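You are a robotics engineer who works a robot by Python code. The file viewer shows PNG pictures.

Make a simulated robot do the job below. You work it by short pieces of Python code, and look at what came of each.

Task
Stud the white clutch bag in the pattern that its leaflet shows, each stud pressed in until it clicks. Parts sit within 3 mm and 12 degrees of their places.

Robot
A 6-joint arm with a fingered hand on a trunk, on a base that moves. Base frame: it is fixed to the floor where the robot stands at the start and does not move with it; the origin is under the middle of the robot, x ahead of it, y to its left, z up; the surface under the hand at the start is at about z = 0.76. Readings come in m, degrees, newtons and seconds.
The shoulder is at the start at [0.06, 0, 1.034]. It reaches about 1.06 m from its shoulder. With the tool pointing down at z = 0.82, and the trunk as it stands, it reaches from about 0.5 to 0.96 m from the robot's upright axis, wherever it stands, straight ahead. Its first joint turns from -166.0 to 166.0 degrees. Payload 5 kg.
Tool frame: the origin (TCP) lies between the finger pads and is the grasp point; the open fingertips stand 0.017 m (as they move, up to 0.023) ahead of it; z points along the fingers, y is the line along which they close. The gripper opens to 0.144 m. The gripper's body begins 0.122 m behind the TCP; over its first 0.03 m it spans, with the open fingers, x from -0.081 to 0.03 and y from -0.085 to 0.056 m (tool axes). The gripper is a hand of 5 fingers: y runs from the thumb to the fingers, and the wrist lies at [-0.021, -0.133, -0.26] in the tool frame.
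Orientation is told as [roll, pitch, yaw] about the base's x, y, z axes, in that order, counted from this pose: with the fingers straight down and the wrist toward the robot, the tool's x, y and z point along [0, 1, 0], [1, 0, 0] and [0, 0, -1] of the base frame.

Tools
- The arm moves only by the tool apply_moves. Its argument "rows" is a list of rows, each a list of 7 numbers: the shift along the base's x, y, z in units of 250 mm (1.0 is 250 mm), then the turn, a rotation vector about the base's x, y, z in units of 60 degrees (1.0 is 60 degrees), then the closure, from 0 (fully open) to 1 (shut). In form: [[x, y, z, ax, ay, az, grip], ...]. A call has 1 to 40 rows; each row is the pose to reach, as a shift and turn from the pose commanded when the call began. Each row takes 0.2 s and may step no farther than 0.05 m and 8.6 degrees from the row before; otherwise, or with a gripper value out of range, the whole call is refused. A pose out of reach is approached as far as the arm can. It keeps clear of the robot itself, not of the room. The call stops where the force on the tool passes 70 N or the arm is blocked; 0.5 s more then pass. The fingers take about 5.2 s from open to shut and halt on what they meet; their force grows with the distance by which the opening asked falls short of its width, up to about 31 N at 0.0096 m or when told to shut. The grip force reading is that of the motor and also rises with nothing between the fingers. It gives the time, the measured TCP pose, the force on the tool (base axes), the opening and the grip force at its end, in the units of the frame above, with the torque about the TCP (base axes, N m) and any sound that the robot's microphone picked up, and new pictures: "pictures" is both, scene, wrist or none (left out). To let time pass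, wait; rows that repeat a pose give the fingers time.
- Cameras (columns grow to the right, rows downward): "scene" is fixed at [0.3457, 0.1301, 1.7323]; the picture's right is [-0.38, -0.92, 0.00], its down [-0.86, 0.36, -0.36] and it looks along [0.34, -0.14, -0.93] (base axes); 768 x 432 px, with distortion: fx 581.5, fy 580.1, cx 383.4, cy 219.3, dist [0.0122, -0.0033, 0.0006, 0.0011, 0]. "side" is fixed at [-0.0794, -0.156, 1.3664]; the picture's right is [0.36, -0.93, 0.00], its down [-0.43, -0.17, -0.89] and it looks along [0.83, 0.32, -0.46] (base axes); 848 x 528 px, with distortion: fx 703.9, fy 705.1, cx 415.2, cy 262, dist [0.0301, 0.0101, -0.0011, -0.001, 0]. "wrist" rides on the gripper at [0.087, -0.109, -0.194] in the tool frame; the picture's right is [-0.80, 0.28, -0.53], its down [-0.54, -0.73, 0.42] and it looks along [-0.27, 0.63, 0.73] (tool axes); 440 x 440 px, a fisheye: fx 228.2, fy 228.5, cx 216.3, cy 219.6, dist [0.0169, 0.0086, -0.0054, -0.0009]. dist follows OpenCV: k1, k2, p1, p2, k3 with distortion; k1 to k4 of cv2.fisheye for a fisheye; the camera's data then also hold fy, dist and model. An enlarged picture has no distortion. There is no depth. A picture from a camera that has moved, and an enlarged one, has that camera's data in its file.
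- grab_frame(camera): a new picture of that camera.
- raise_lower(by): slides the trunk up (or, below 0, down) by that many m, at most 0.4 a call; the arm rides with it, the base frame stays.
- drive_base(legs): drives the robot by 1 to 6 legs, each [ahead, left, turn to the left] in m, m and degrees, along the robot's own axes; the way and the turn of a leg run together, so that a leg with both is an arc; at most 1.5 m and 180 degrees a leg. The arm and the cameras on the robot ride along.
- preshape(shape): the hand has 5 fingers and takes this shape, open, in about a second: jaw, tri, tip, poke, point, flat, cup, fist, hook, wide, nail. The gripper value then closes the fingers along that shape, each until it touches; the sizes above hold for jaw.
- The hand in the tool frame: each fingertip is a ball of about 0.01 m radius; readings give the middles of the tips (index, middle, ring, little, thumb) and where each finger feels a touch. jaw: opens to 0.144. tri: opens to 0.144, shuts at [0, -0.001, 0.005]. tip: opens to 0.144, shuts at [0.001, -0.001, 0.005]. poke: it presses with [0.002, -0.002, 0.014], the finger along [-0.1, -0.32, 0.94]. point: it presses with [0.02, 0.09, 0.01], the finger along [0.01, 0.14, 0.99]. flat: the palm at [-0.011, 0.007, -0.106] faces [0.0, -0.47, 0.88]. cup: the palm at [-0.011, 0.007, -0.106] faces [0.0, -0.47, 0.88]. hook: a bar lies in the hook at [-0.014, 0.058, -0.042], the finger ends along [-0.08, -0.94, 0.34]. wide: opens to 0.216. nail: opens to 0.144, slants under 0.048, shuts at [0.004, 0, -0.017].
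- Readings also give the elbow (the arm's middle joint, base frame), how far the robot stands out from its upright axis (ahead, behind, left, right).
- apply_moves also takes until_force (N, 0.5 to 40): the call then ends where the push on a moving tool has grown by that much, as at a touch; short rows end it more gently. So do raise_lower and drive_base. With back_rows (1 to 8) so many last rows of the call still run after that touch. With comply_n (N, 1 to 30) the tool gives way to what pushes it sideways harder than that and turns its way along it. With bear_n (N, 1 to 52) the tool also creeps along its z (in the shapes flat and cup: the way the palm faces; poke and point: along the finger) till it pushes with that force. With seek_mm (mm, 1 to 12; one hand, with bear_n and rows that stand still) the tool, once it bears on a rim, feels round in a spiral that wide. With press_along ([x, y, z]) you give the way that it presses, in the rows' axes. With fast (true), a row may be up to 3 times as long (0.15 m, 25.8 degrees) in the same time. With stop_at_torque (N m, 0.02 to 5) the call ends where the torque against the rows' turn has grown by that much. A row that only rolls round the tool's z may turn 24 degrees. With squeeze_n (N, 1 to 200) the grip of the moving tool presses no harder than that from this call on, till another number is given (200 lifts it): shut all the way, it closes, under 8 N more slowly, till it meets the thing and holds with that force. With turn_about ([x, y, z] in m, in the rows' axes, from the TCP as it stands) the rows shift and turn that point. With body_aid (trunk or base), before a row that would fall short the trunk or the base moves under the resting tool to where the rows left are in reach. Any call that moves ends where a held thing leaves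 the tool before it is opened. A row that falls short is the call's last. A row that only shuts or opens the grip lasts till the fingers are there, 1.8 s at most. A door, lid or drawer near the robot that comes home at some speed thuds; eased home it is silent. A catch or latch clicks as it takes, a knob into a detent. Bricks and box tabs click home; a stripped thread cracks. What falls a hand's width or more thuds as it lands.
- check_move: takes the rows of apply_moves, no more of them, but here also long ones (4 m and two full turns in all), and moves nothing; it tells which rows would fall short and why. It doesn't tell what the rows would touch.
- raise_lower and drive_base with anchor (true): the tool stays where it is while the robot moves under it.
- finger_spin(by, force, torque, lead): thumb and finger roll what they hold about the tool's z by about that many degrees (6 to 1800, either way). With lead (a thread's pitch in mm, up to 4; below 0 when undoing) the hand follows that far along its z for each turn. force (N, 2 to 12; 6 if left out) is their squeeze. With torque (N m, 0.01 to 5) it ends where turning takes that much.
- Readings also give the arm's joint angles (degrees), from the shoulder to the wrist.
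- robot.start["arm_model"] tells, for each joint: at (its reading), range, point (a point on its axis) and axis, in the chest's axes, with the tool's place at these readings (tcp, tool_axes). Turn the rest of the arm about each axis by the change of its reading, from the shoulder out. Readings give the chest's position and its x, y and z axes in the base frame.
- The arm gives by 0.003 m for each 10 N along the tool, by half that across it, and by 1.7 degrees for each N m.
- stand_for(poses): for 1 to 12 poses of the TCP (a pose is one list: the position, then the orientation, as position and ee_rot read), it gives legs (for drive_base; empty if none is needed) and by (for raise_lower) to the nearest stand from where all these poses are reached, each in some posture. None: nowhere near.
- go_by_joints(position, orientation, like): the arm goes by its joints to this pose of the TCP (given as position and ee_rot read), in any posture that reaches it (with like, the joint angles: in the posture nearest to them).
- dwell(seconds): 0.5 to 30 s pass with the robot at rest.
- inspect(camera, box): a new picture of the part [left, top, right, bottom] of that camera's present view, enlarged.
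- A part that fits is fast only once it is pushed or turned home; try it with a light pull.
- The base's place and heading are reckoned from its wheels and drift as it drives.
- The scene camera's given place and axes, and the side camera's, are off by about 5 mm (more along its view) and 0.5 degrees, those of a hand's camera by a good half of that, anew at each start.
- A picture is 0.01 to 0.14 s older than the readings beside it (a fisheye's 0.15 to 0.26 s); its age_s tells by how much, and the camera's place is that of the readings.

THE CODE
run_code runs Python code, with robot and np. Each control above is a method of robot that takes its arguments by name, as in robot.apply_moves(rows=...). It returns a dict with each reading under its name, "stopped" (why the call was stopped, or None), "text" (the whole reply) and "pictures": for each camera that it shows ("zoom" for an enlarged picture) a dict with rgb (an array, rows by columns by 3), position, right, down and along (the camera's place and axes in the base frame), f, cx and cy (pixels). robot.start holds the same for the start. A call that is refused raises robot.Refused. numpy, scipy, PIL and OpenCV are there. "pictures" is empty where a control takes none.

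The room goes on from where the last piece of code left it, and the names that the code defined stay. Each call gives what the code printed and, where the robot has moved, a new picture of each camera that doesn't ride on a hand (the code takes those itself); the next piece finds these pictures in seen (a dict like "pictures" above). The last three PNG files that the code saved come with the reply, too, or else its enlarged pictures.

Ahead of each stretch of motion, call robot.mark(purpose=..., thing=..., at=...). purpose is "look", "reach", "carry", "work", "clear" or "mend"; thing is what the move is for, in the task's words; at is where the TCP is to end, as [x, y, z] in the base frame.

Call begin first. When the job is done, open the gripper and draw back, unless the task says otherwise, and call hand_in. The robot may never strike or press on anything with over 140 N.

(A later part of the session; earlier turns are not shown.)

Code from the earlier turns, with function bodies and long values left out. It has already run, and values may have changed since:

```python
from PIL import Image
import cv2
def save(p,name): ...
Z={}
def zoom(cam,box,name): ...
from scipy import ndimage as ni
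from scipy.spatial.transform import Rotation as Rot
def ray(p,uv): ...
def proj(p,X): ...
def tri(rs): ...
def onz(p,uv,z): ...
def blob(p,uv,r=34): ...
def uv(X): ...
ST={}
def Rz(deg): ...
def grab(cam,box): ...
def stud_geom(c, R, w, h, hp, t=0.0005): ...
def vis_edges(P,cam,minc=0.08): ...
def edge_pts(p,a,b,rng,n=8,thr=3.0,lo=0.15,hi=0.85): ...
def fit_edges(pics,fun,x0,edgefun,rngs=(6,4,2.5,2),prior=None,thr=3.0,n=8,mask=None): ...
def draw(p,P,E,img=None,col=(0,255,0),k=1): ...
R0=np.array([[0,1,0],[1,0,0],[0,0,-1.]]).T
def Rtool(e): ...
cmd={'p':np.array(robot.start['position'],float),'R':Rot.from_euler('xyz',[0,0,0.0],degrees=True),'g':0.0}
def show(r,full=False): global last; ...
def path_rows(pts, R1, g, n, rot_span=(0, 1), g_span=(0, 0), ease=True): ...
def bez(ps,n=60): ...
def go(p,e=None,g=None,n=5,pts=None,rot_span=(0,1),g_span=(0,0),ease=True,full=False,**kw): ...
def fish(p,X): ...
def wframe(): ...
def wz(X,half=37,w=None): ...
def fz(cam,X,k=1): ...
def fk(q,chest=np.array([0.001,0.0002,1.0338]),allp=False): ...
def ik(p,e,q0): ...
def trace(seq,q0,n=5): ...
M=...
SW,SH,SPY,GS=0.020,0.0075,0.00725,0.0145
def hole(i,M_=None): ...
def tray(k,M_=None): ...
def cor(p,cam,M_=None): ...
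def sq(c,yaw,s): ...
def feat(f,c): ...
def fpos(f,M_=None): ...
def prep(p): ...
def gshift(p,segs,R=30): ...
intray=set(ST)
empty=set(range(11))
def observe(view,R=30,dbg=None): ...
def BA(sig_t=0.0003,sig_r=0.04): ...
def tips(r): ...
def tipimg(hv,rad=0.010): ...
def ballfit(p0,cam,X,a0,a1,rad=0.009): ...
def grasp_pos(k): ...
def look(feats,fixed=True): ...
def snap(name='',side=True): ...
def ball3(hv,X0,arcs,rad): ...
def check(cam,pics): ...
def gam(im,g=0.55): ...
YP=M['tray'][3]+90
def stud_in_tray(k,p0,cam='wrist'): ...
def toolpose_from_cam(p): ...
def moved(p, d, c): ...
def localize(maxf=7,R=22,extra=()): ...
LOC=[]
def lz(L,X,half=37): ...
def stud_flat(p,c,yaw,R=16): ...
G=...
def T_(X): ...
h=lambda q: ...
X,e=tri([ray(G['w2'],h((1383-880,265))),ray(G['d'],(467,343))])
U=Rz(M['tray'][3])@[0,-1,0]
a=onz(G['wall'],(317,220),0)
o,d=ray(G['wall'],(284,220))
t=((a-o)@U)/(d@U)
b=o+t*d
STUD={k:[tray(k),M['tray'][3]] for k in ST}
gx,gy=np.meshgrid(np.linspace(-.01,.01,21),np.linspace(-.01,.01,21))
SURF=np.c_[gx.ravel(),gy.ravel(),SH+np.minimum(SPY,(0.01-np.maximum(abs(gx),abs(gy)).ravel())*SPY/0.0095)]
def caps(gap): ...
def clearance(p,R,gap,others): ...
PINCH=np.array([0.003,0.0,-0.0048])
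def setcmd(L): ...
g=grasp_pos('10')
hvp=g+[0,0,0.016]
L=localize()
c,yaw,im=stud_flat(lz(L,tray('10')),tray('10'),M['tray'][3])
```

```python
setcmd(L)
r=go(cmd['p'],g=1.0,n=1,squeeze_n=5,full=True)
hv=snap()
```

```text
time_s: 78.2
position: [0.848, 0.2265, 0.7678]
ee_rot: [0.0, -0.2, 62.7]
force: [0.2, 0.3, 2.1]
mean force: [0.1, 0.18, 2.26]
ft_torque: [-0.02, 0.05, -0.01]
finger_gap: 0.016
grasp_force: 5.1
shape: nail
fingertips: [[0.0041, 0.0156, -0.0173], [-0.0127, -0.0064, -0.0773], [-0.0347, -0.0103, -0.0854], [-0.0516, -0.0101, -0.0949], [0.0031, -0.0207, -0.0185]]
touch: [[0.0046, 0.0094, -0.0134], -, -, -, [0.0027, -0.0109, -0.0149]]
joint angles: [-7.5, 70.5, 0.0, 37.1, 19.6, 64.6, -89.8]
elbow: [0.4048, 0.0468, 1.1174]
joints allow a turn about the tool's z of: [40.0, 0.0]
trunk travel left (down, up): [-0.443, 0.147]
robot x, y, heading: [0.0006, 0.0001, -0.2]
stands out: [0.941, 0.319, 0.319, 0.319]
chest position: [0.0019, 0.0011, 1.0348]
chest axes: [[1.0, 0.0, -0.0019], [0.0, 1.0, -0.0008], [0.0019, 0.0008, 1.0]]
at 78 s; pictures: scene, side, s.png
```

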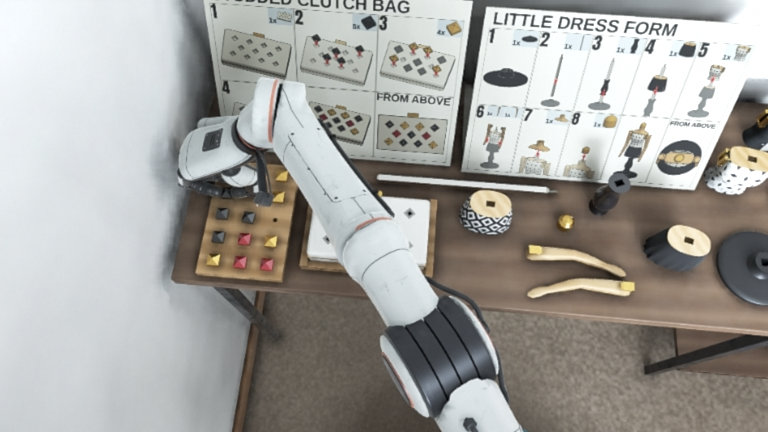

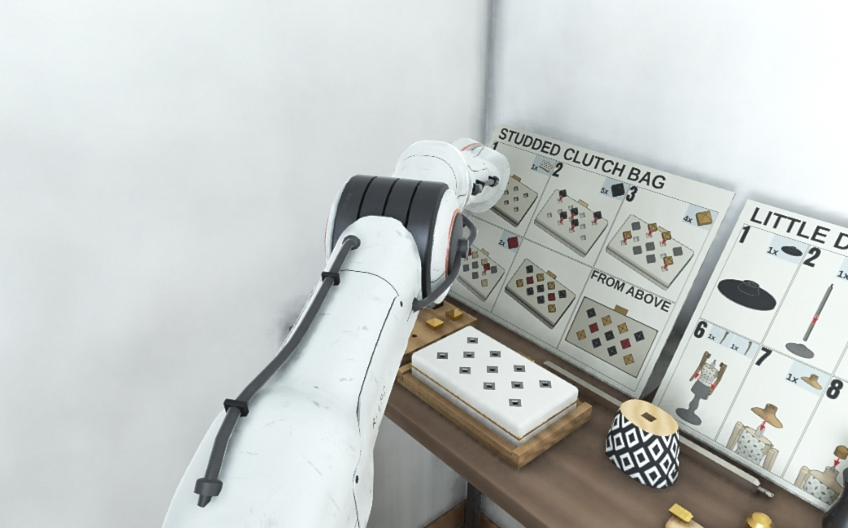

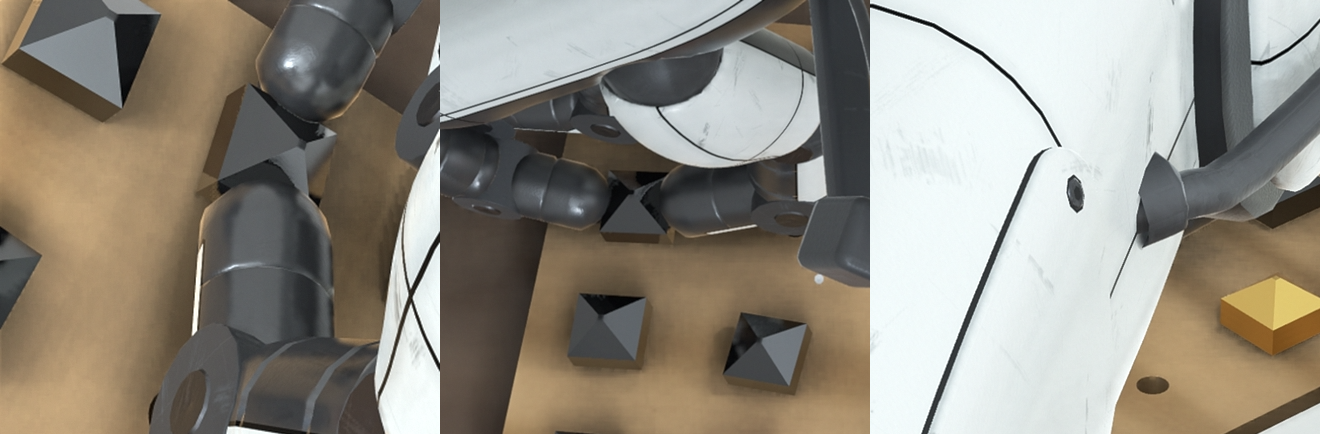

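```python
robot.mark(purpose='carry',thing='black stud',at=list(map(float,hole(0)+[0,0,-0.005])))
r=go(cmd['p']+[0,0,0.022],n=5,full=True)
hv=snap()
```

```text
time_s: 79.6
position: [0.848, 0.2274, 0.7883]
ee_rot: [0.4, -0.1, 62.7]
force: [-0.8, -0.2, 0.3]
ft_torque: [0.01, 0.0, -0.04]
finger_gap: 0.0159
grasp_force: 4.9
shape: nail
fingertips: [[0.0041, 0.0156, -0.0173], [-0.0119, -0.0038, -0.0807], [-0.0357, -0.0069, -0.0899], [-0.0522, -0.0087, -0.098], [0.0031, -0.0207, -0.0185]]
touch: [[0.003, 0.0093, -0.0139], -, -, -, [0.0026, -0.0114, -0.0132]]
joint angles: [-7.5, 69.3, 0.0, 36.1, 18.0, 67.1, -88.9]
elbow: [0.4002, 0.0428, 1.126]
joints allow a turn about the tool's z of: [40.0, 0.0]
trunk travel left (down, up): [-0.443, 0.147]
robot x, y, heading: [0.0006, 0.0001, -0.2]
stands out: [0.942, 0.319, 0.319, 0.319]
chest position: [0.0021, 0.0011, 1.0348]
chest axes: [[1.0, 0.0, -0.0021], [0.0, 1.0, -0.0008], [0.0021, 0.0008, 1.0]]
at 80 s; pictures: scene, side, s.png
```

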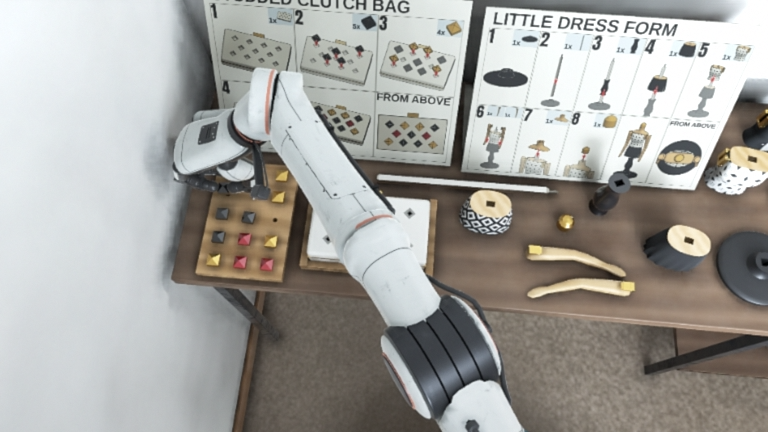

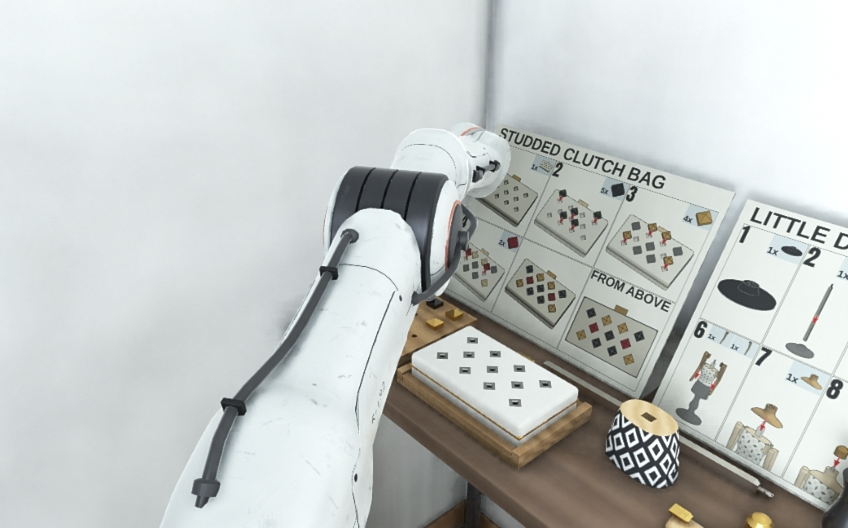

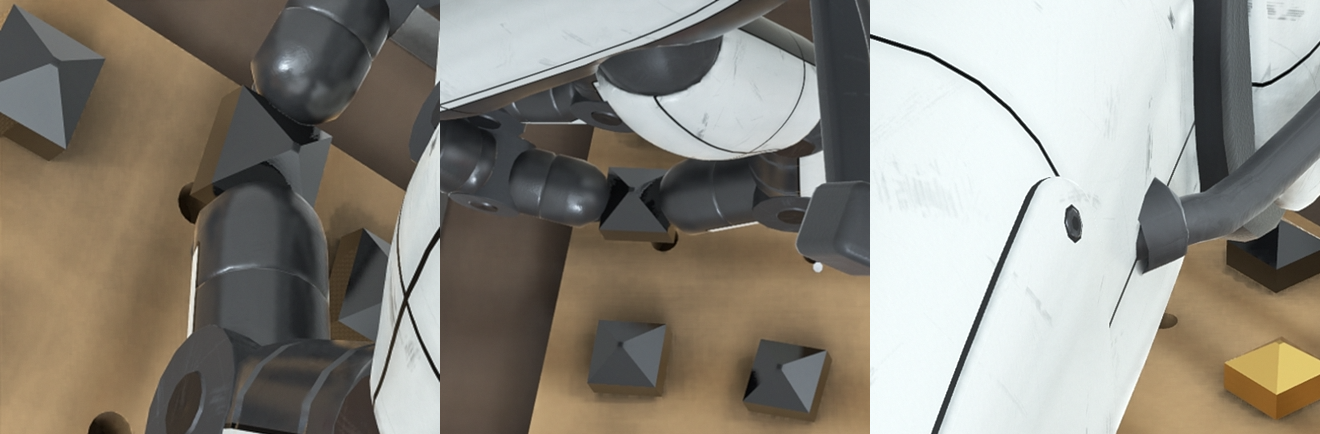

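```python
intray.discard('10')
YB=M['bag'][3]+135
HELD=np.array([0.0036,-0.0015,-0.0068])
def carry(i,h=0.022,n=10,yaw=None,held=None):
    yaw=YB if yaw is None else yaw
    e=hole(i)+[0,0,h]-Rtool([0,0,yaw])@(HELD if held is None else held)
    s=cmd['p'];pts=bez([s,[s[0],s[1],0.865],[e[0],e[1],0.865],e])
    return go(e,[0,0,yaw],n=n,pts=pts,rot_span=(0.1,1))
r=carry(0,n=11);print(r['joint angles'])
L=localize();hv=snap()
c=L['p']+L['R']@HELD
Image.fromarray(gam(fz('side',c,0.5)['rgb'],0.6)).save('b.png')
```

```text
t 82.3 p [0.737, 0.0686, 0.8247] rot [0.2, -0.2, 107.1] F [-0.1, -0.5, -0.7] gap 0.0159 gf 5.1 tips [0.0041, 0.0156, -0.0173] [0.0031, -0.0207, -0.0185] | cmd [0.7361 0.0687 0.8262] ['touch: [[0.003, 0.0086, -0.0134], -, -, -, [0.0031, -0.0115, -0.0146]]', "joints allow a turn about the tool's z of: [90.0, -10.0]"]
[4.3, 62.6, 0.0, 43.5, -0.6, 108.8, -151.5]
true pose [0.7372 0.0678 0.825 ] [  0.11  -0.24 107.19] minus reading mm [ 1.48  1.26 -0.26] sd [0.03 0.07 0.18] n 10 7 med px 0.09
at 82 s; pictures: scene, side, s.png, b.png
```

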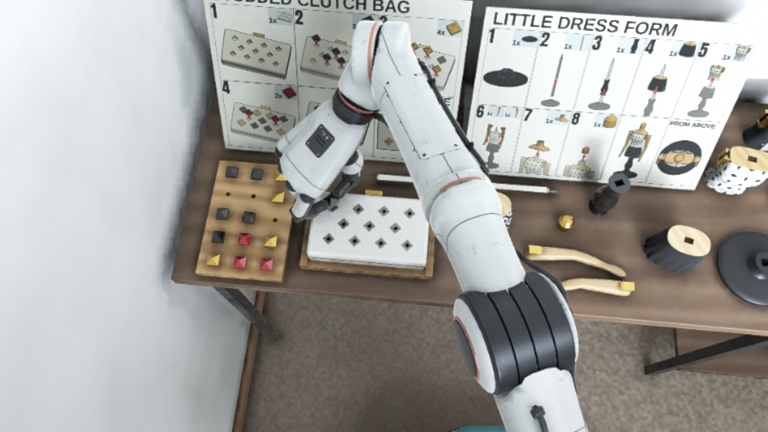

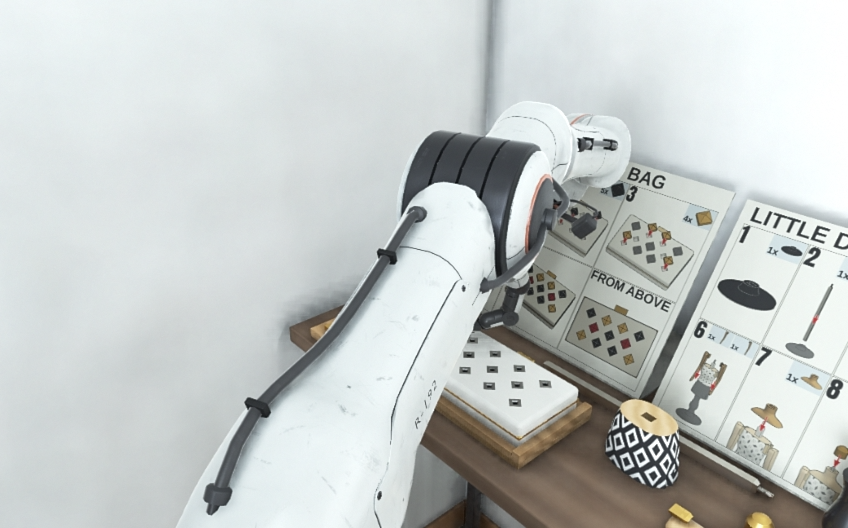

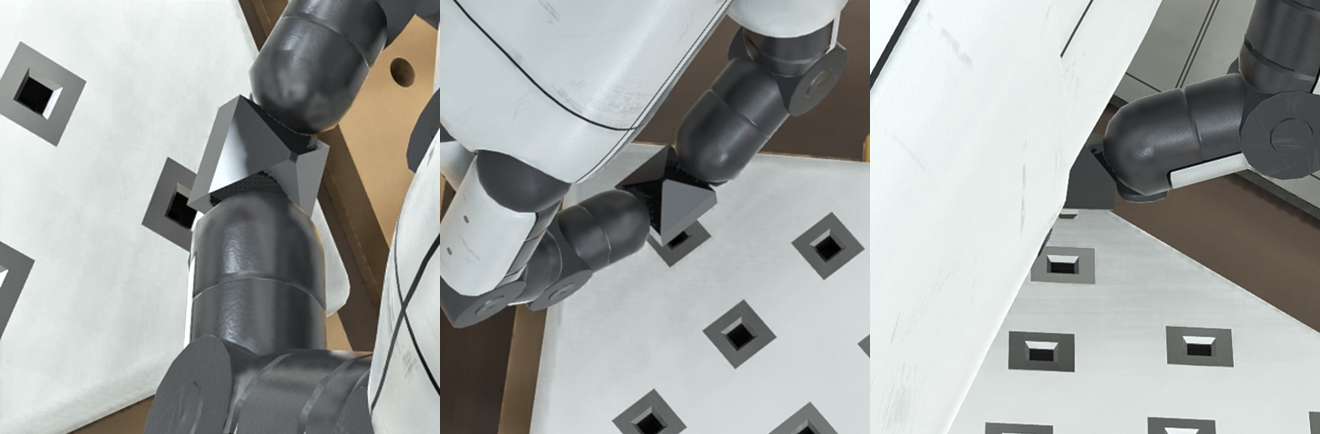

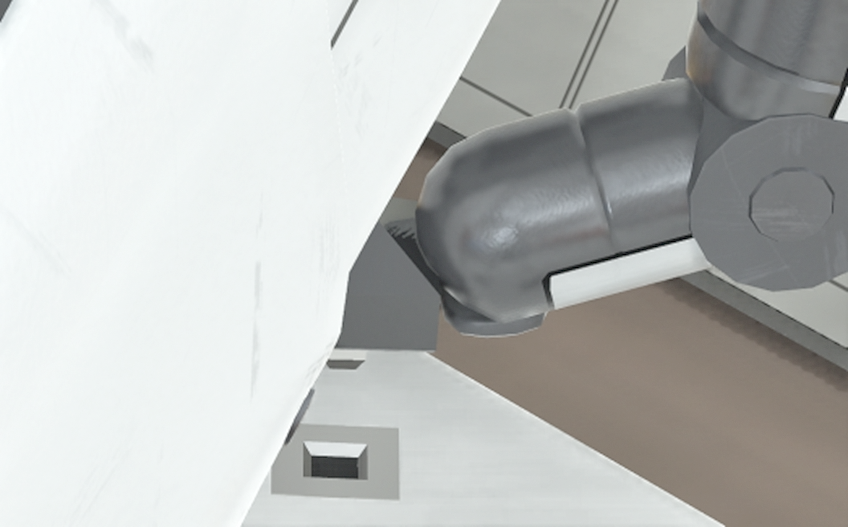

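```python
def segdist(o,d,a,b):
    ts=np.linspace(0,1,12)[:,None];P=a+(b-a)*ts-o
    return np.linalg.norm(P-np.outer(P@d,d),axis=1).min()
def held_fit(L,x0=None,cams=('wrist','scene'),sidemask=None,name='f.png',gap=0.0135,dy=-0.0015,fingers=True,R=10):
    x0=np.r_[HELD,0,0,0] if x0 is None else np.array(x0,float)
    R_=L['R']@R0.T
    pose=lambda x:(L['p']+L['R']@x[:3],Rot.from_rotvec(L['R']@np.radians(x[3:])).as_matrix()@R_)
    c=pose(x0)[0];pics=[]
    for cam in cams:
        if cam=='wrist': p=lz(L,c+[0,0,0.007])
        else: p0=fz(cam,c);prep(p0);p=cor(p0,cam)
        p=dict(p);p['rgb']=gam(p['rgb'],0.7);p['sm']=ni.gaussian_filter(p['rgb'].astype(float),(0.8,0.8,0));p['cam']=cam;pics.append(p)
    CP=[(L['p']+L['R']@(a+[0,dy,-0.0005]),L['p']+L['R']@(b+[0,dy,0]),r1) for a,b,r1,r2 in caps(gap).values()] if fingers else []
    def mask(p,q):
        if p['cam']=='side' and sidemask is not None and not sidemask(q): return False
        o,d=ray(p,q);return all(segdist(o,d,a,b)>r+0.001 for a,b,r in CP)
    fun=lambda x:stud_geom(*pose(x),SW,SH,SPY)
    ef=lambda P,cam:vis_edges(P,cam,0.12)
    p=pics[0];P=fun(x0);q=proj(p,P);segs=[]
    for i,j in ef(P,p['position']):
        for t in (0,.25,.5,.75):
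            a,b=q[i]+(q[j]-q[i])*t,q[i]+(q[j]-q[i])*(t+.25)
            if mask(p,(a+b)/2): segs.append((a,b))
    sh=gshift(p,segs,R);x1=x0.copy();x1[:3]=(onz(p,proj(p,c)+sh,c[2])-L['p'])@L['R']
    x,m,ob=fit_edges(pics,fun,x1,ef,rngs=(6,4,3,2,2),mask=mask,n=14,thr=1.5,prior=lambda x:np.r_[(x[2]-x0[2])/0.002,(x[3:]-x0[3:])/30])
    ims=[]
    for p in pics:
        im=draw(p,fun(x),ef(fun(x),p['position']),k=3)
        for pp,i,j,pts in ob:
            if pp is p:
                for a in pts: cv2.circle(im,tuple(np.round((a+.5)*3-.5).astype(int).tolist()),1,(255,0,0),-1)
        q=(proj(p,pose(x)[0]+[0,0,0.006])*3).astype(int);im=np.pad(im,((280,280),(280,280),(0,0)));ims.append(im[q[1]:q[1]+560,q[0]+30:q[0]+530])
    Image.fromarray(np.hstack(ims)).save(name)
    c,Rs=pose(x)
    print('held: tool mm',(x[:3]*1000).round(2),'deg',x[3:].round(1),'res',round(m,2),'n',sum(len(o[3]) for o in ob),'world',c,Rot.from_matrix(Rs).as_euler('xyz',degrees=True).round(1))
    return {'x':x,'c':c,'R':Rs,'pics':pics}
F=held_fit(L,cams=('wrist',))
F=held_fit(L,cams=('wrist','scene'))
F=held_fit(L,cams=('wrist','scene','side'),sidemask=lambda q:q[0]>400)
print((F['c']-hole(0))*1000)
p=cor(fz('side',L['p']+L['R']@HELD,0.5),'side')
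for l in (0.005,0.006,0.007,0.008): print(l,proj(p,F['c']+F['R']@[0,0.0018,-l]),proj(p,F['c']+F['R']@[-0.0027,0.0027,-l+0.001]))
```

```text
held: tool mm [ 3.62 -0.67 -8.07] deg [-0.7 -0.5 -2.3] res 0.03 n 115 world [0.734 0.066 0.833] [ -0.4  -0.9 109.5]
held: tool mm [ 3.55 -0.57 -7.9 ] deg [-0.6 -0.3 -2.4] res 0.23 n 251 world [0.734  0.0662 0.8329] [ -0.2  -0.8 109.6]
held: tool mm [ 3.55 -0.57 -7.9 ] deg [-0.6 -0.3 -2.4] res 0.24 n 283 world [0.734  0.0661 0.8329] [ -0.2  -0.8 109.6]
[ 0.8727 -0.0714 21.8672]
0.005 [344.0075 344.682 ] [367.9787 342.536 ]
0.006 [343.4902 351.8727] [367.4495 349.7373]
0.007 [342.9734 359.0568] [366.9208 356.9319]
0.008 [342.457  366.2341] [366.3925 364.1197]
at 82 s; pictures: f.png
```

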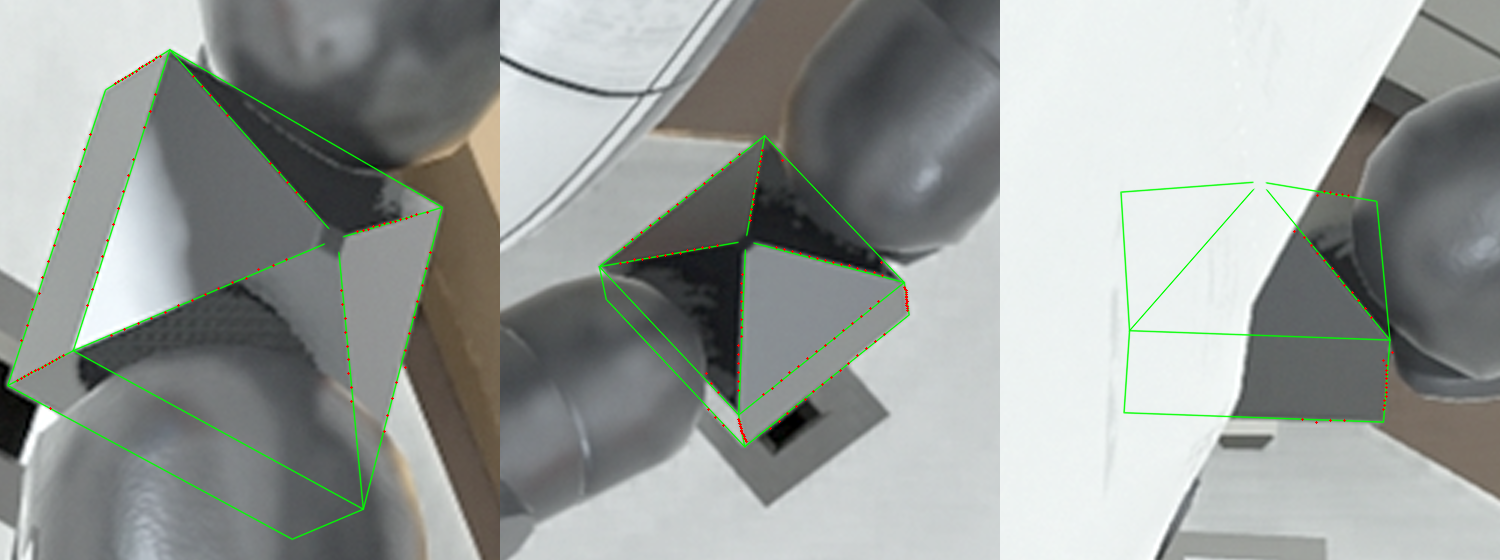

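```python
def aim(L,F,i,h,tilt=True):
    # hand pose that puts the stud's underside h above socket i
    Rt=Rz(M['bag'][3]+135);dR=Rot.from_matrix(Rt@F['R'].T)
    if not tilt: dR=Rot.from_rotvec(dR.as_rotvec()*[0,0,1])
    Rn=dR.as_matrix()@L['R'];tip=(F['c']+F['R']@[0,0,-0.007]-L['p'])@L['R']
    return hole(i)+[0,0,h-0.007]-Rn@tip,Rot.from_matrix(Rn@R0.T)
setcmd(L)
e,Rn=aim(L,F,0,0.001,tilt=False)
robot.mark(purpose='carry',thing='black stud',at=list(map(float,e)))
r=go(e,Rn,n=9,pts=bez([cmd['p'],e+[0,0,0.02],e+[0,0,0.018],e]),rot_span=(0,0.4),until_force=4,full=True)
empty.discard(0)
L=localize();F=held_fit(L,F['x']);print((F['c']-hole(0))*1000)
```

```text
time_s: 84.3
position: [0.736, 0.0683, 0.8051]
ee_rot: [0.5, -0.1, 105.1]
force: [0.8, -1.3, 2.5]
ft_torque: [0.02, -0.01, 0.01]
finger_gap: 0.0153
grasp_force: 5.3
shape: nail
fingertips: [[0.0045, 0.0177, -0.0155], [-0.0119, -0.0038, -0.0807], [-0.0357, -0.0069, -0.0899], [-0.0522, -0.0087, -0.098], [0.0023, -0.0189, -0.0199]]
touch: [[0.0044, 0.009, -0.0141], -, -, -, [0.0023, -0.0111, -0.0147]]
joint angles: [4.3, 62.8, 0.0, 46.0, 1.7, 104.6, -149.4]
elbow: [0.3965, -0.0256, 1.1608]
joints allow a turn about the tool's z of: [90.0, -10.0]
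trunk travel left (down, up): [-0.443, 0.147]
robot x, y, heading: [0.0006, 0.0001, -0.2]
stands out: [0.862, 0.319, 0.319, 0.319]
chest position: [0.0018, 0.0006, 1.0348]
chest axes: [[1.0, 0.0, -0.0018], [0.0, 1.0, -0.0003], [0.0018, 0.0003, 1.0]]
true pose [0.7356 0.0671 0.8048] [  0.65  -0.14 105.36] minus reading mm [ 1.34 -0.47 -0.1 ] sd [0.03 0.09 0.17] n 7 7 med px 0.12
held: tool mm [ 3.   -0.25 -7.55] deg [ 2.7  0.3 -2.8] res 0.27 n 221 world [0.7329 0.0661 0.8124] [  1.    2.6 108.2]
[-0.2806 -0.1186  1.4001]
at 84 s; pictures: scene, side, f.png
```

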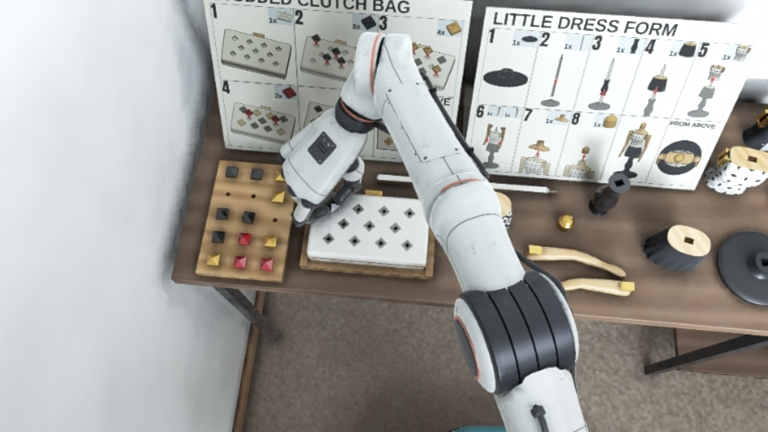

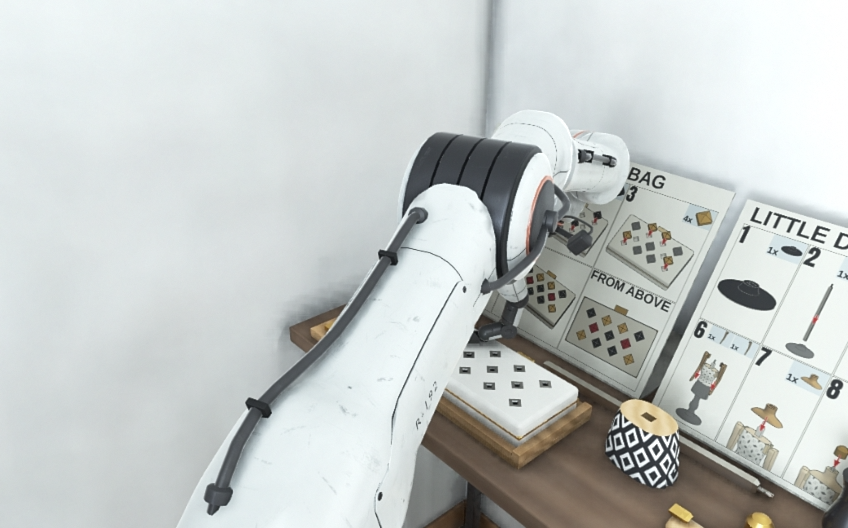

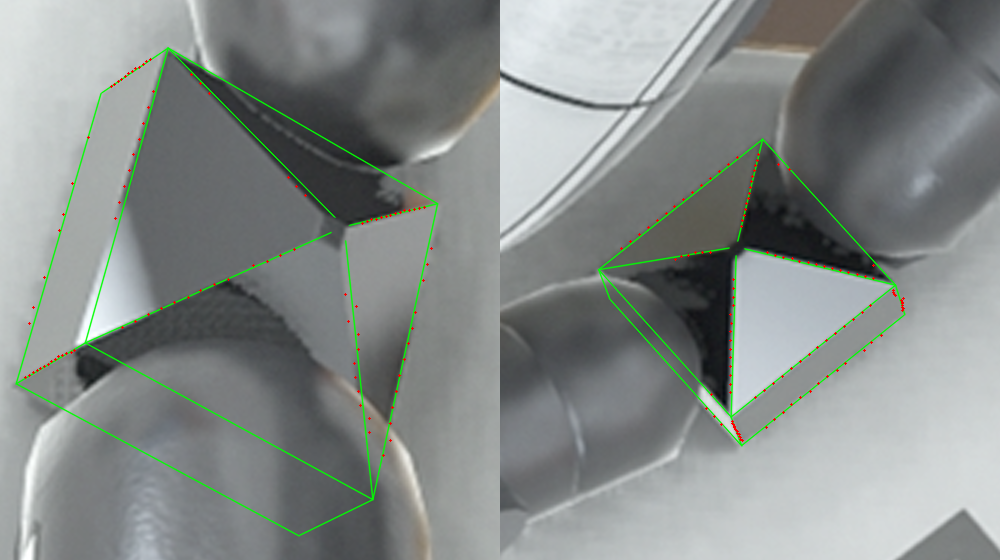

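```python
setcmd(L)
robot.mark(purpose='work',thing='black stud',at=list(map(float,cmd['p']-[0,0,0.002])))
r=go(cmd['p']-[0,0,0.006],n=5,until_force=14,full=True)
L=localize();F=held_fit(L,np.r_[F['x'][:3],0,0,-2]);print((F['c']-hole(0))*1000)
Image.fromarray(gam(fz('side',hole(0),0.5)['rgb'],0.6)).save('b.png')
```

```text
time_s: 85.5
position: [0.7348, 0.0699, 0.8018]
ee_rot: [0.4, -0.2, 105.1]
force: [0.1, -1.0, 7.4]
ft_torque: [0.05, 0.05, 0.03]
finger_gap: 0.0164
grasp_force: 4.3
shape: nail
fingertips: [[0.0042, 0.0172, -0.0166], [-0.0119, -0.0038, -0.0807], [-0.0357, -0.0069, -0.0899], [-0.0522, -0.0087, -0.098], [0.0017, -0.0206, -0.0189]]
touch: [[0.0037, 0.0086, -0.0114], -, -, -, [0.0031, -0.0107, -0.0161]]
joint angles: [4.3, 63.0, 0.0, 46.1, 2.0, 104.3, -149.4]
elbow: [0.3902, -0.0258, 1.1597]
joints allow a turn about the tool's z of: [90.0, -10.0]
trunk travel left (down, up): [-0.443, 0.147]
robot x, y, heading: [0.0006, 0.0001, -0.2]
stands out: [0.862, 0.319, 0.319, 0.319]
chest position: [0.0014, 0.0005, 1.0349]
chest axes: [[1.0, -0.0001, -0.0014], [0.0001, 1.0, -0.0003], [0.0014, 0.0003, 1.0]]
heard: snap
true pose [0.7361 0.0676 0.8025] [  0.45  -0.21 105.15] minus reading mm [ 1.66 -1.62  0.27] sd [0.04 0.1  0.2 ] n 7 7 med px 0.16
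held: tool mm [ 3.04 -0.32 -8.63] deg [ 0.3 -0.3 -3.6] res 0.25 n 202 world [0.7333 0.0665 0.8111] [  0.2   0.  108.7]
[0.17   0.307  0.1461]
at 86 s; pictures: scene, side, f.png, b.png
```

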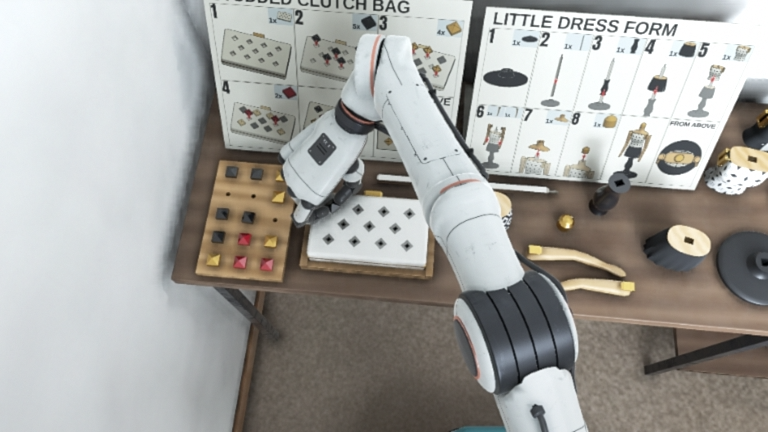

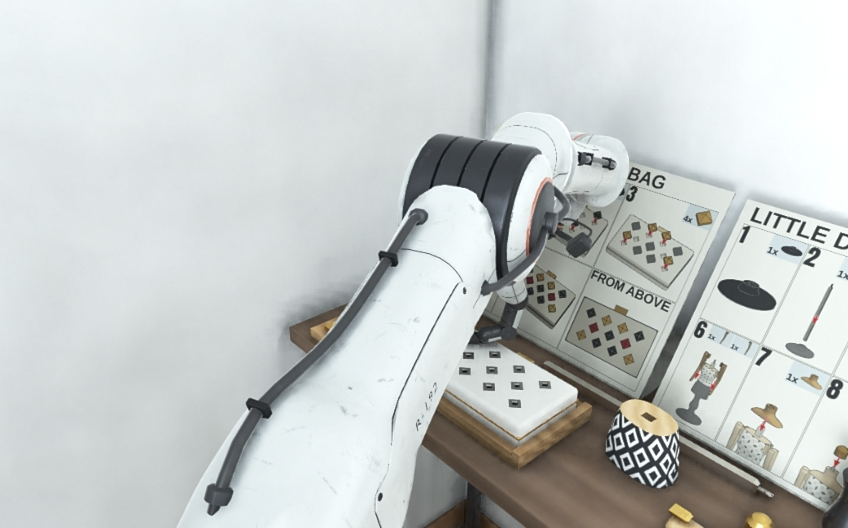

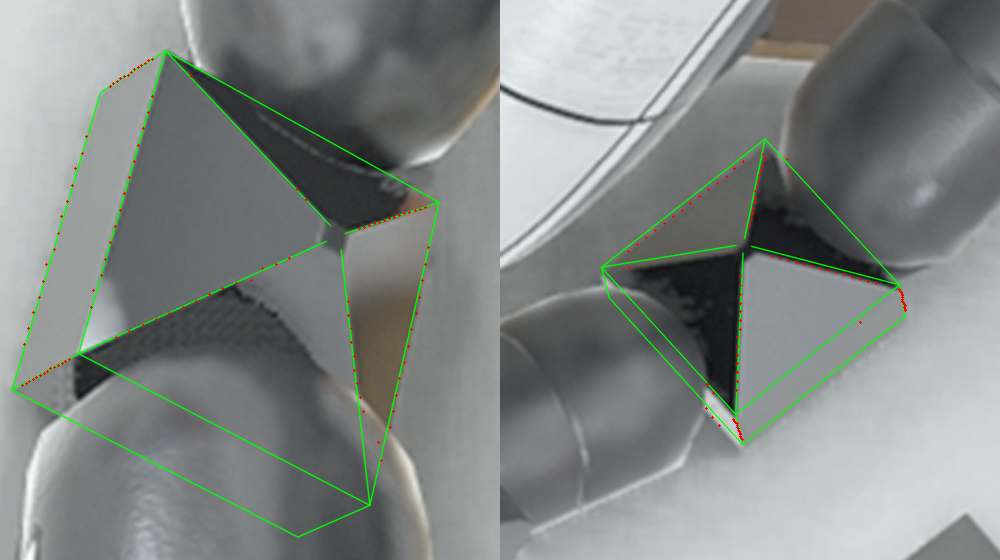

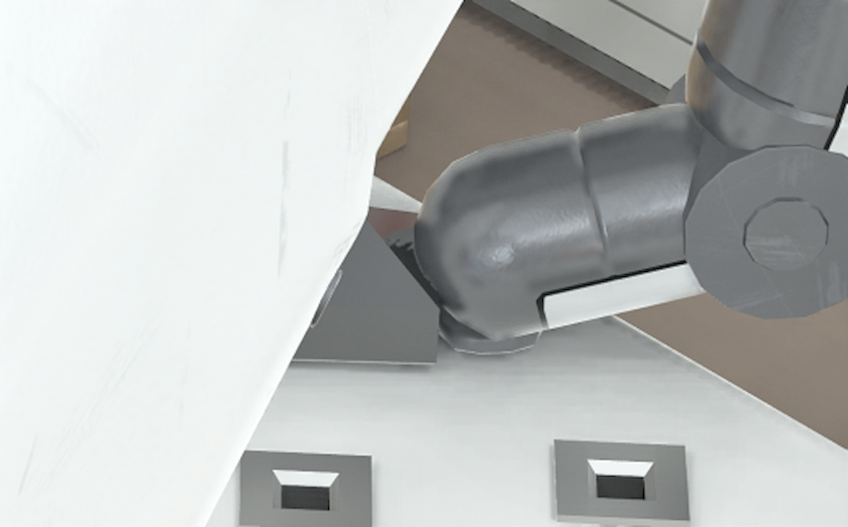

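```python
def capfit(pics,b0,d0,r0,ln):
    def fun(x):
        b=L['p']+L['R']@x[:3];d=np.array([x[3],np.sign(d0[1]),x[4]]);d=L['R']@d/np.linalg.norm(d);P=[]
        for p in pics:
            o=b-p['position'];o/=np.linalg.norm(o);n=np.cross(o,d);n/=np.linalg.norm(n);t=-(d-o*(o@d));t/=np.linalg.norm(t)
            ts=np.linspace(0,np.pi,9);arc=b+x[5]*(np.outer(np.cos(ts),n)+np.outer(np.sin(ts),t))
            P.append(np.vstack([arc[0]+d*ln,arc[0]+d*ln/2,arc,arc[-1]+d*ln/2,arc[-1]+d*ln]))
        return np.vstack(P)
    def ef(P,c):
        k=[i for i,p in enumerate(pics) if p['position'] is c][0];return [(13*k+i,13*k+i+1) for i in range(12)]
    x,m,ob=fit_edges(pics,fun,np.r_[b0,d0[0]/abs(d0[1]),d0[2]/abs(d0[1]),r0],ef,rngs=(8,6,4,3,2),n=5,thr=3)
    print((x[:3]*1000).round(1),'slopes',x[3:5].round(3),'r',x[5]*1000,m)
    return np.hstack([draw(p,fun(x),ef(None,p['position']))[p['rgb'].shape[0]//2-215:p['rgb'].shape[0]//2+215,p['rgb'].shape[1]//2-215:p['rgb'].shape[1]//2+215] for p in pics])
def three(X,cams):
    out=[]
    for cam in cams:
        if cam=='wrist': out.append(lz(L,X))
        else: p=fz(cam,X);prep(p);out.append(cor(p,cam))
    return out
bt=np.array([0.002,-0.020,-0.0195]);bi=np.array([0.004,0.0172,-0.0175])
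a=capfit(three(L['p']+L['R']@bt,('wrist','scene','side')),bt,[-0.004,-0.028,-0.009],0.011,0.014)
b=capfit(three(L['p']+L['R']@bi,('wrist','scene')),bi,[-0.001,0.022,-0.008],0.0092,0.012)
Image.fromarray(gam(np.vstack([a,np.pad(b,((0,0),(0,430),(0,0)))]),0.7)).save('a.png')
setcmd(L)
r=go(cmd['p']+[0,0,0.0055],n=3);
r2=None
F=held_fit(localize(),np.r_[F['x'][:2],-0.005,0,0,-3]);print((F['c']-hole(0))*1000);L=LOC[-1]
```

```text
[  1.9 -18.1 -18.9] slopes [-0.198 -0.232] r 11.156217562091955 0.5264949858242567
[  4.   17.4 -17.3] slopes [-0.216  0.032] r 9.581611193600503 0.3928161358325033
t 86.5 p [0.7343, 0.0682, 0.8042] rot [0.5, -0.1, 105.2] F [0.5, 1.7, 1.0] gap 0.0152 gf 4.2 tips [0.0048, 0.0163, -0.0163] [0.0015, -0.0185, -0.0191] | cmd [0.7361 0.0676 0.808 ] ['touch: [[0.0038, 0.0091, -0.0129], -, -, -, [0.0033, -0.0119, -0.0141]]', "joints allow a turn about the tool's z of: [90.0, -10.0]"]
true pose [0.7359 0.0671 0.8037] [  0.64   0.05 105.19] minus reading mm [ 2.35 -1.15 -0.61] sd [0.04 0.1  0.17] n 7 7 med px 0.2
held: tool mm [ 2.77  0.17 -7.27] deg [ 0.3 -0.2 -3.6] res 0.44 n 235 world [0.7333 0.0666 0.811 ] [  0.4   0.3 108.8]
[0.1064 0.3414 0.0052]
at 87 s; pictures: scene, side, a.png, f.png
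```

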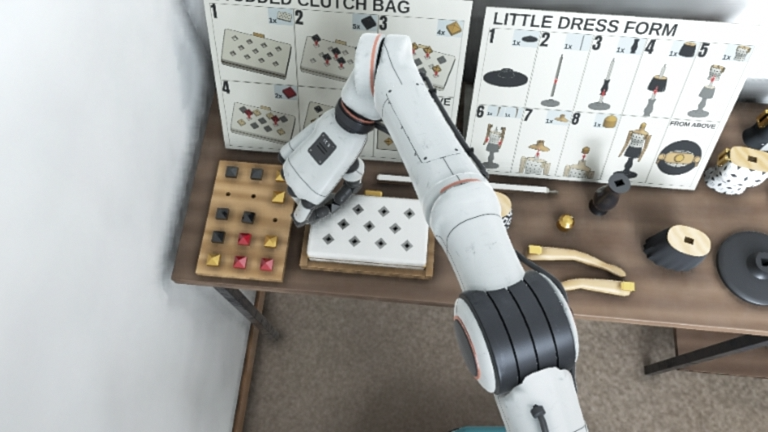

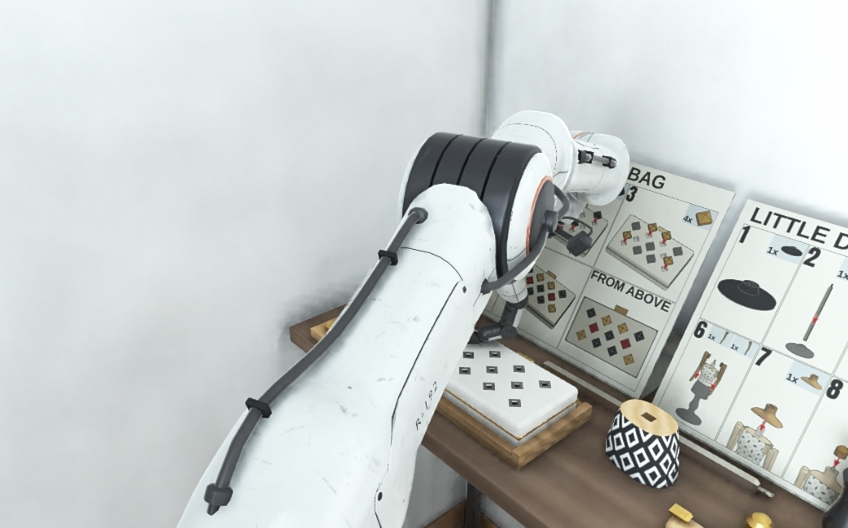

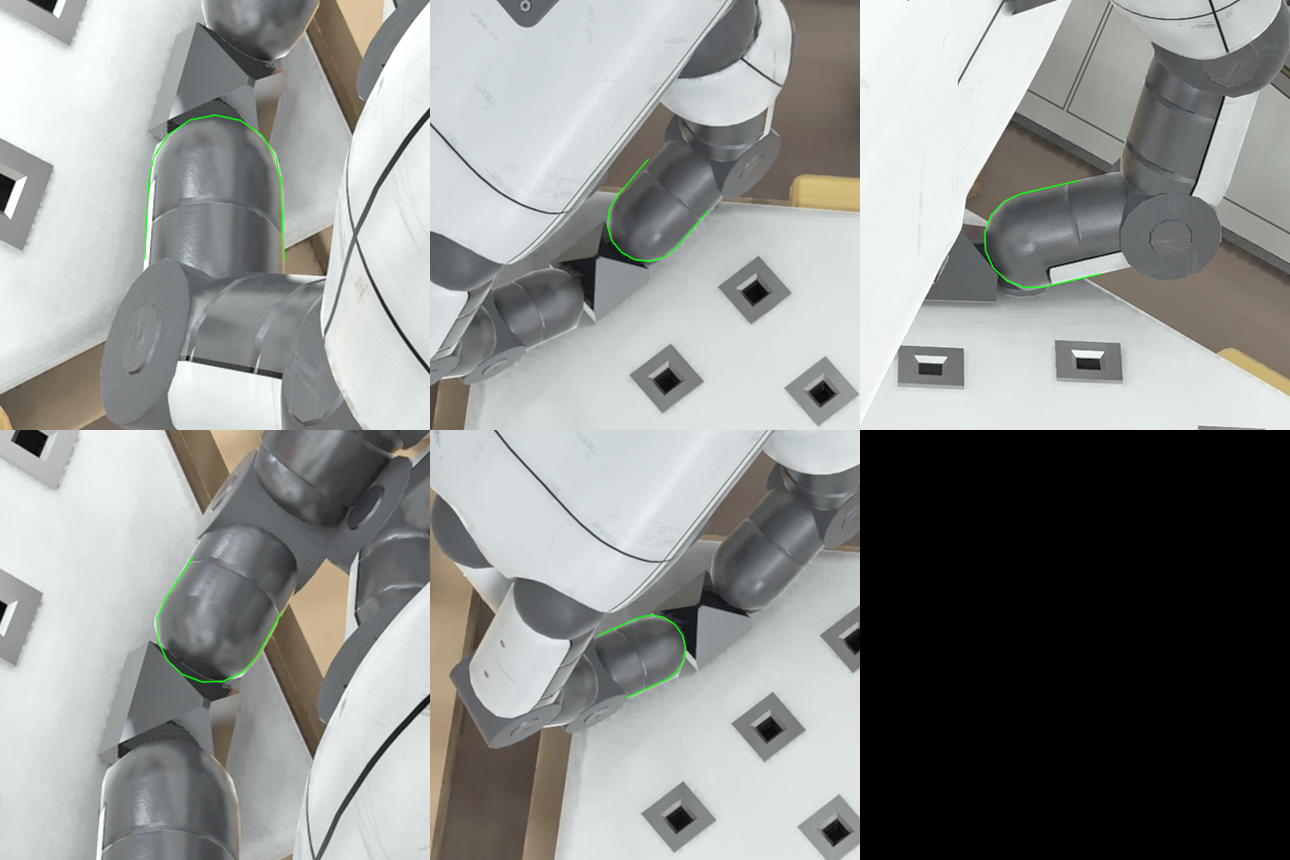

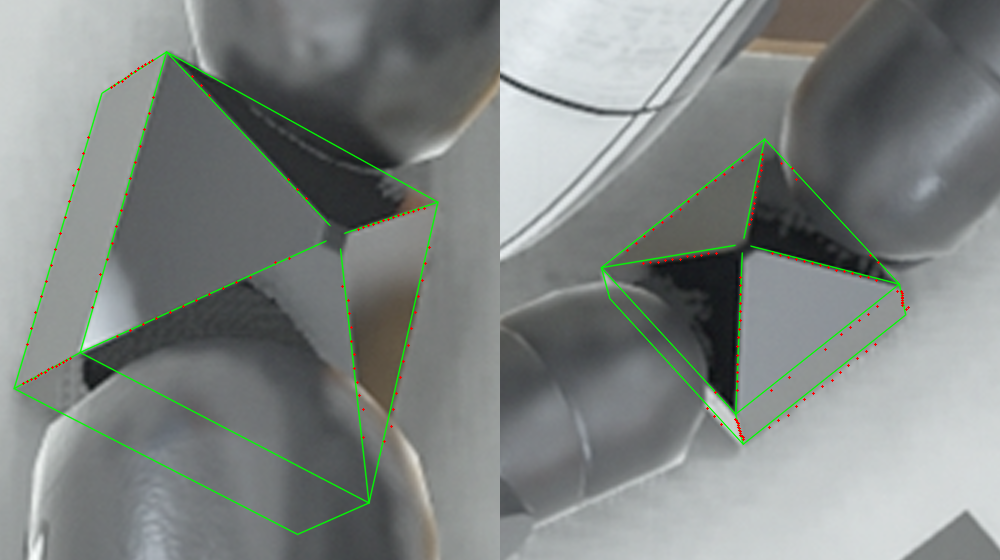

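```python
def caps(gap):
    bt=np.array([0.0025,-(gap/2+0.0115),-0.0177]);bi=np.array([0.0038,gap/2+0.0105,-0.0166])
    return {'thumb':(bt,bt+[-0.0055,-0.029,-0.0075],0.011,0.0115),'index':(bi,bi+[-0.004,0.022,-0.003],0.0093,0.0098)}
PINCH=np.array([0.0032,-0.0003,-0.0068])
def scan(c,yaw0,others,yaws,offs=(-0.004,-0.002,0,0.002,0.004),gaps=(0.023,0.015)):
    for yaw in yaws:
        R=Rtool([0,0,yaw]);row=[]
        for e in offs:
            p=c-R@(PINCH+[e,0,0]);row.append(min(min(clearance(p,R,g_,others).values()) for g_ in gaps))
        print('  yaw',yaw,'skew',round((yaw-yaw0+45)%90-45),row)
for k,gone,yaws in (('21',[],(40,44,48,52)),('30',['21','20'],(40,47,72,77,82,-27,-15)),('32',['21','20','12'],(42,47,52,57,-42,-12)),('40',['21','20','32'],(40,47,72,77,82)),('42',['21','20','32','40'],(42,47,52,72,77))):
    print(k);scan(STUD[k][0],STUD[k][1],[STUD[j] for j in intray if j!=k and j not in gone],yaws)
def lift_needed(i,yaw,e,others):
    R=Rtool([0,0,yaw])
    for h in np.arange(0,0.015,0.0002):
        if min(clearance(hole(i)+[0,0,h]-R@(PINCH+[e,0,0]),R,0.015,others).values())>=0: return round(float(h*1000),1)
oth=[(hole(j),YB) for j in range(11) if j not in (4,6)]
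for yaw in (2,7,17,27,32,92,97,102,107,117,122): print(yaw,[lift_needed(4,yaw,e,oth) for e in (-0.004,-0.002,0,0.002,0.004)])
pb=cor(Z['bag_scene'],'scene');pd_=cor(Z['bag_side'],'side')
for n,a,b in (('frame FL',(94,352),(91,184)),('frame FR',(641,400),(504,481))):
    X,e=tri([ray(pb,a),ray(pd_,b)]);print(n,uv(X),e)
print('bag edge',uv(onz(pb,(141,180),0.808)),'tray cols',uv(tray('32')),uv(tray('12')))
```

```text
21
  yaw 40 skew -17 [-4.9, -4.0, -2.8, -1.3, 0.4]
  yaw 44 skew -13 [-6.0, -5.1, -4.3, -3.3, -1.9]
  yaw 48 skew -9 [-7.3, -6.4, -5.6, -4.7, -3.8]
  yaw 52 skew -5 [-8.9, -7.8, -6.8, -5.9, -5.1]
30
  yaw 40 skew -22 [-2.3, -3.4, -4.2, -5.2, -6.1]
  yaw 47 skew -15 [-4.5, -5.4, -6.4, -7.3, -8.2]
  yaw 72 skew 10 [-6.4, -5.6, -4.9, -4.1, -3.4]
  yaw 77 skew 15 [-5.1, -4.3, -3.6, -2.7, -1.5]
  yaw 82 skew 20 [-3.9, -3.1, -2.0, -0.7, 0.9]
  yaw -27 skew 1 [-9.7, -9.3, -8.5, -7.7, -7.1]
  yaw -15 skew 13 [-7.1, -6.3, -5.6, -4.8, -4.0]
32
  yaw 42 skew -20 [-4.9, -4.0, -2.6, -1.0, 0.7]
  yaw 47 skew -15 [-6.2, -5.4, -4.6, -3.5, -2.0]
  yaw 52 skew -10 [-7.6, -6.9, -6.0, -5.2, -4.3]
  yaw 57 skew -5 [-9.2, -8.3, -7.6, -6.7, -5.8]
  yaw -42 skew -14 [-5.8, -6.7, -7.6, -8.6, -9.5]
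  yaw -12 skew 16 [-6.4, -5.7, -4.9, -4.1, -3.0]
40
  yaw 40 skew -22 [-2.3, -3.4, -4.2, -5.2, -6.1]
  yaw 47 skew -15 [-4.5, -5.4, -6.4, -7.3, -8.2]
  yaw 72 skew 10 [-6.4, -5.6, -4.9, -4.1, -3.4]
  yaw 77 skew 15 [-5.1, -4.3, -3.6, -2.7, -1.5]
  yaw 82 skew 20 [-3.9, -3.1, -2.0, -0.7, 0.2]
42
  yaw 42 skew -20 [-4.9, -4.0, -2.6, -1.0, 0.7]
  yaw 47 skew -15 [-6.2, -5.4, -4.6, -3.5, -2.0]
  yaw 52 skew -10 [-7.6, -6.9, -6.0, -5.2, -4.3]
  yaw 72 skew 10 [-7.2, -8.0, -9.0, -9.0, -9.0]
  yaw 77 skew 15 [-5.1, -6.3, -7.4, -8.2, -9.0]
2 [11.4, 10.8, 10.6, 10.8, 10.6]
7 [12.0, 11.6, 11.2, 10.4, 9.4]
17 [10.2, 11.0, 11.6, 12.0, 11.8]
27 [8.2, 7.4, 8.6, 10.0, 11.2]
32 [7.2, 6.4, 7.0, 8.2, 9.4]
92 [7.8, 6.8, 7.2, 8.4, 9.4]
97 [9.0, 7.8, 8.6, 9.8, 10.6]
102 [10.2, 9.2, 10.0, 10.6, 10.8]
107 [11.4, 10.6, 10.6, 10.8, 10.6]
117 [11.6, 11.8, 11.8, 11.4, 10.6]
122 [10.4, 11.2, 11.8, 12.0, 11.8]
frame FL [-0.112  -0.0707  0.7827] [np.float64(7.31801438849896e-05), np.float64(7.318014388508622e-05)]
frame FR [ 0.1126 -0.0713  0.7818] [np.float64(0.00037859776189961625), np.float64(0.0003785977618997105)]
bag edge [-0.0987 -0.0034  0.808 ] tray cols [-0.169  -0.0318  0.7753] [-0.169   0.0522  0.7753]
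at 87 s; pictures: none, as the robot has not moved
```

```python
setcmd(L)
r=go(cmd['p']+[0,0,0.003],n=2)
L=localize();F=held_fit(L,np.r_[F['x'][:2],(L['p'][2]-hole(0)[2]),0,0,-3]);print((F['c']-hole(0))*1000)
Image.fromarray(gam(fz('side',hole(0),0.5)['rgb'],0.6)).save('b.png')
```

```text
t 87.2 p [0.7358, 0.0683, 0.8068] rot [0.5, -0.1, 105.1] F [0.5, 1.1, -0.4] gap 0.0139 gf 5.0 tips [0.0049, 0.0159, -0.0155] [0.0027, -0.0202, -0.0188] | cmd [0.7359 0.0671 0.8067] ['touch: [[0.0028, 0.009, -0.0111], -, -, -, [-0.0001, -0.0112, -0.0095]]', "joints allow a turn about the tool's z of: [90.0, -10.0]"]
true pose [0.7359 0.0675 0.8047] [  0.58  -0.23 105.22] minus reading mm [ 1.97 -0.9  -0.98] sd [0.04 0.09 0.17] n 7 7 med px 0.1
held: tool mm [ 3.14 -0.57 -6.94] deg [ 0.  -0.5 -3.6] res 0.27 n 209 world [0.7331 0.0661 0.8116] [  0.1  -0.2 108.8]
[-0.0698 -0.0758  0.6469]
at 87 s; pictures: scene, side, f.png, b.png
```

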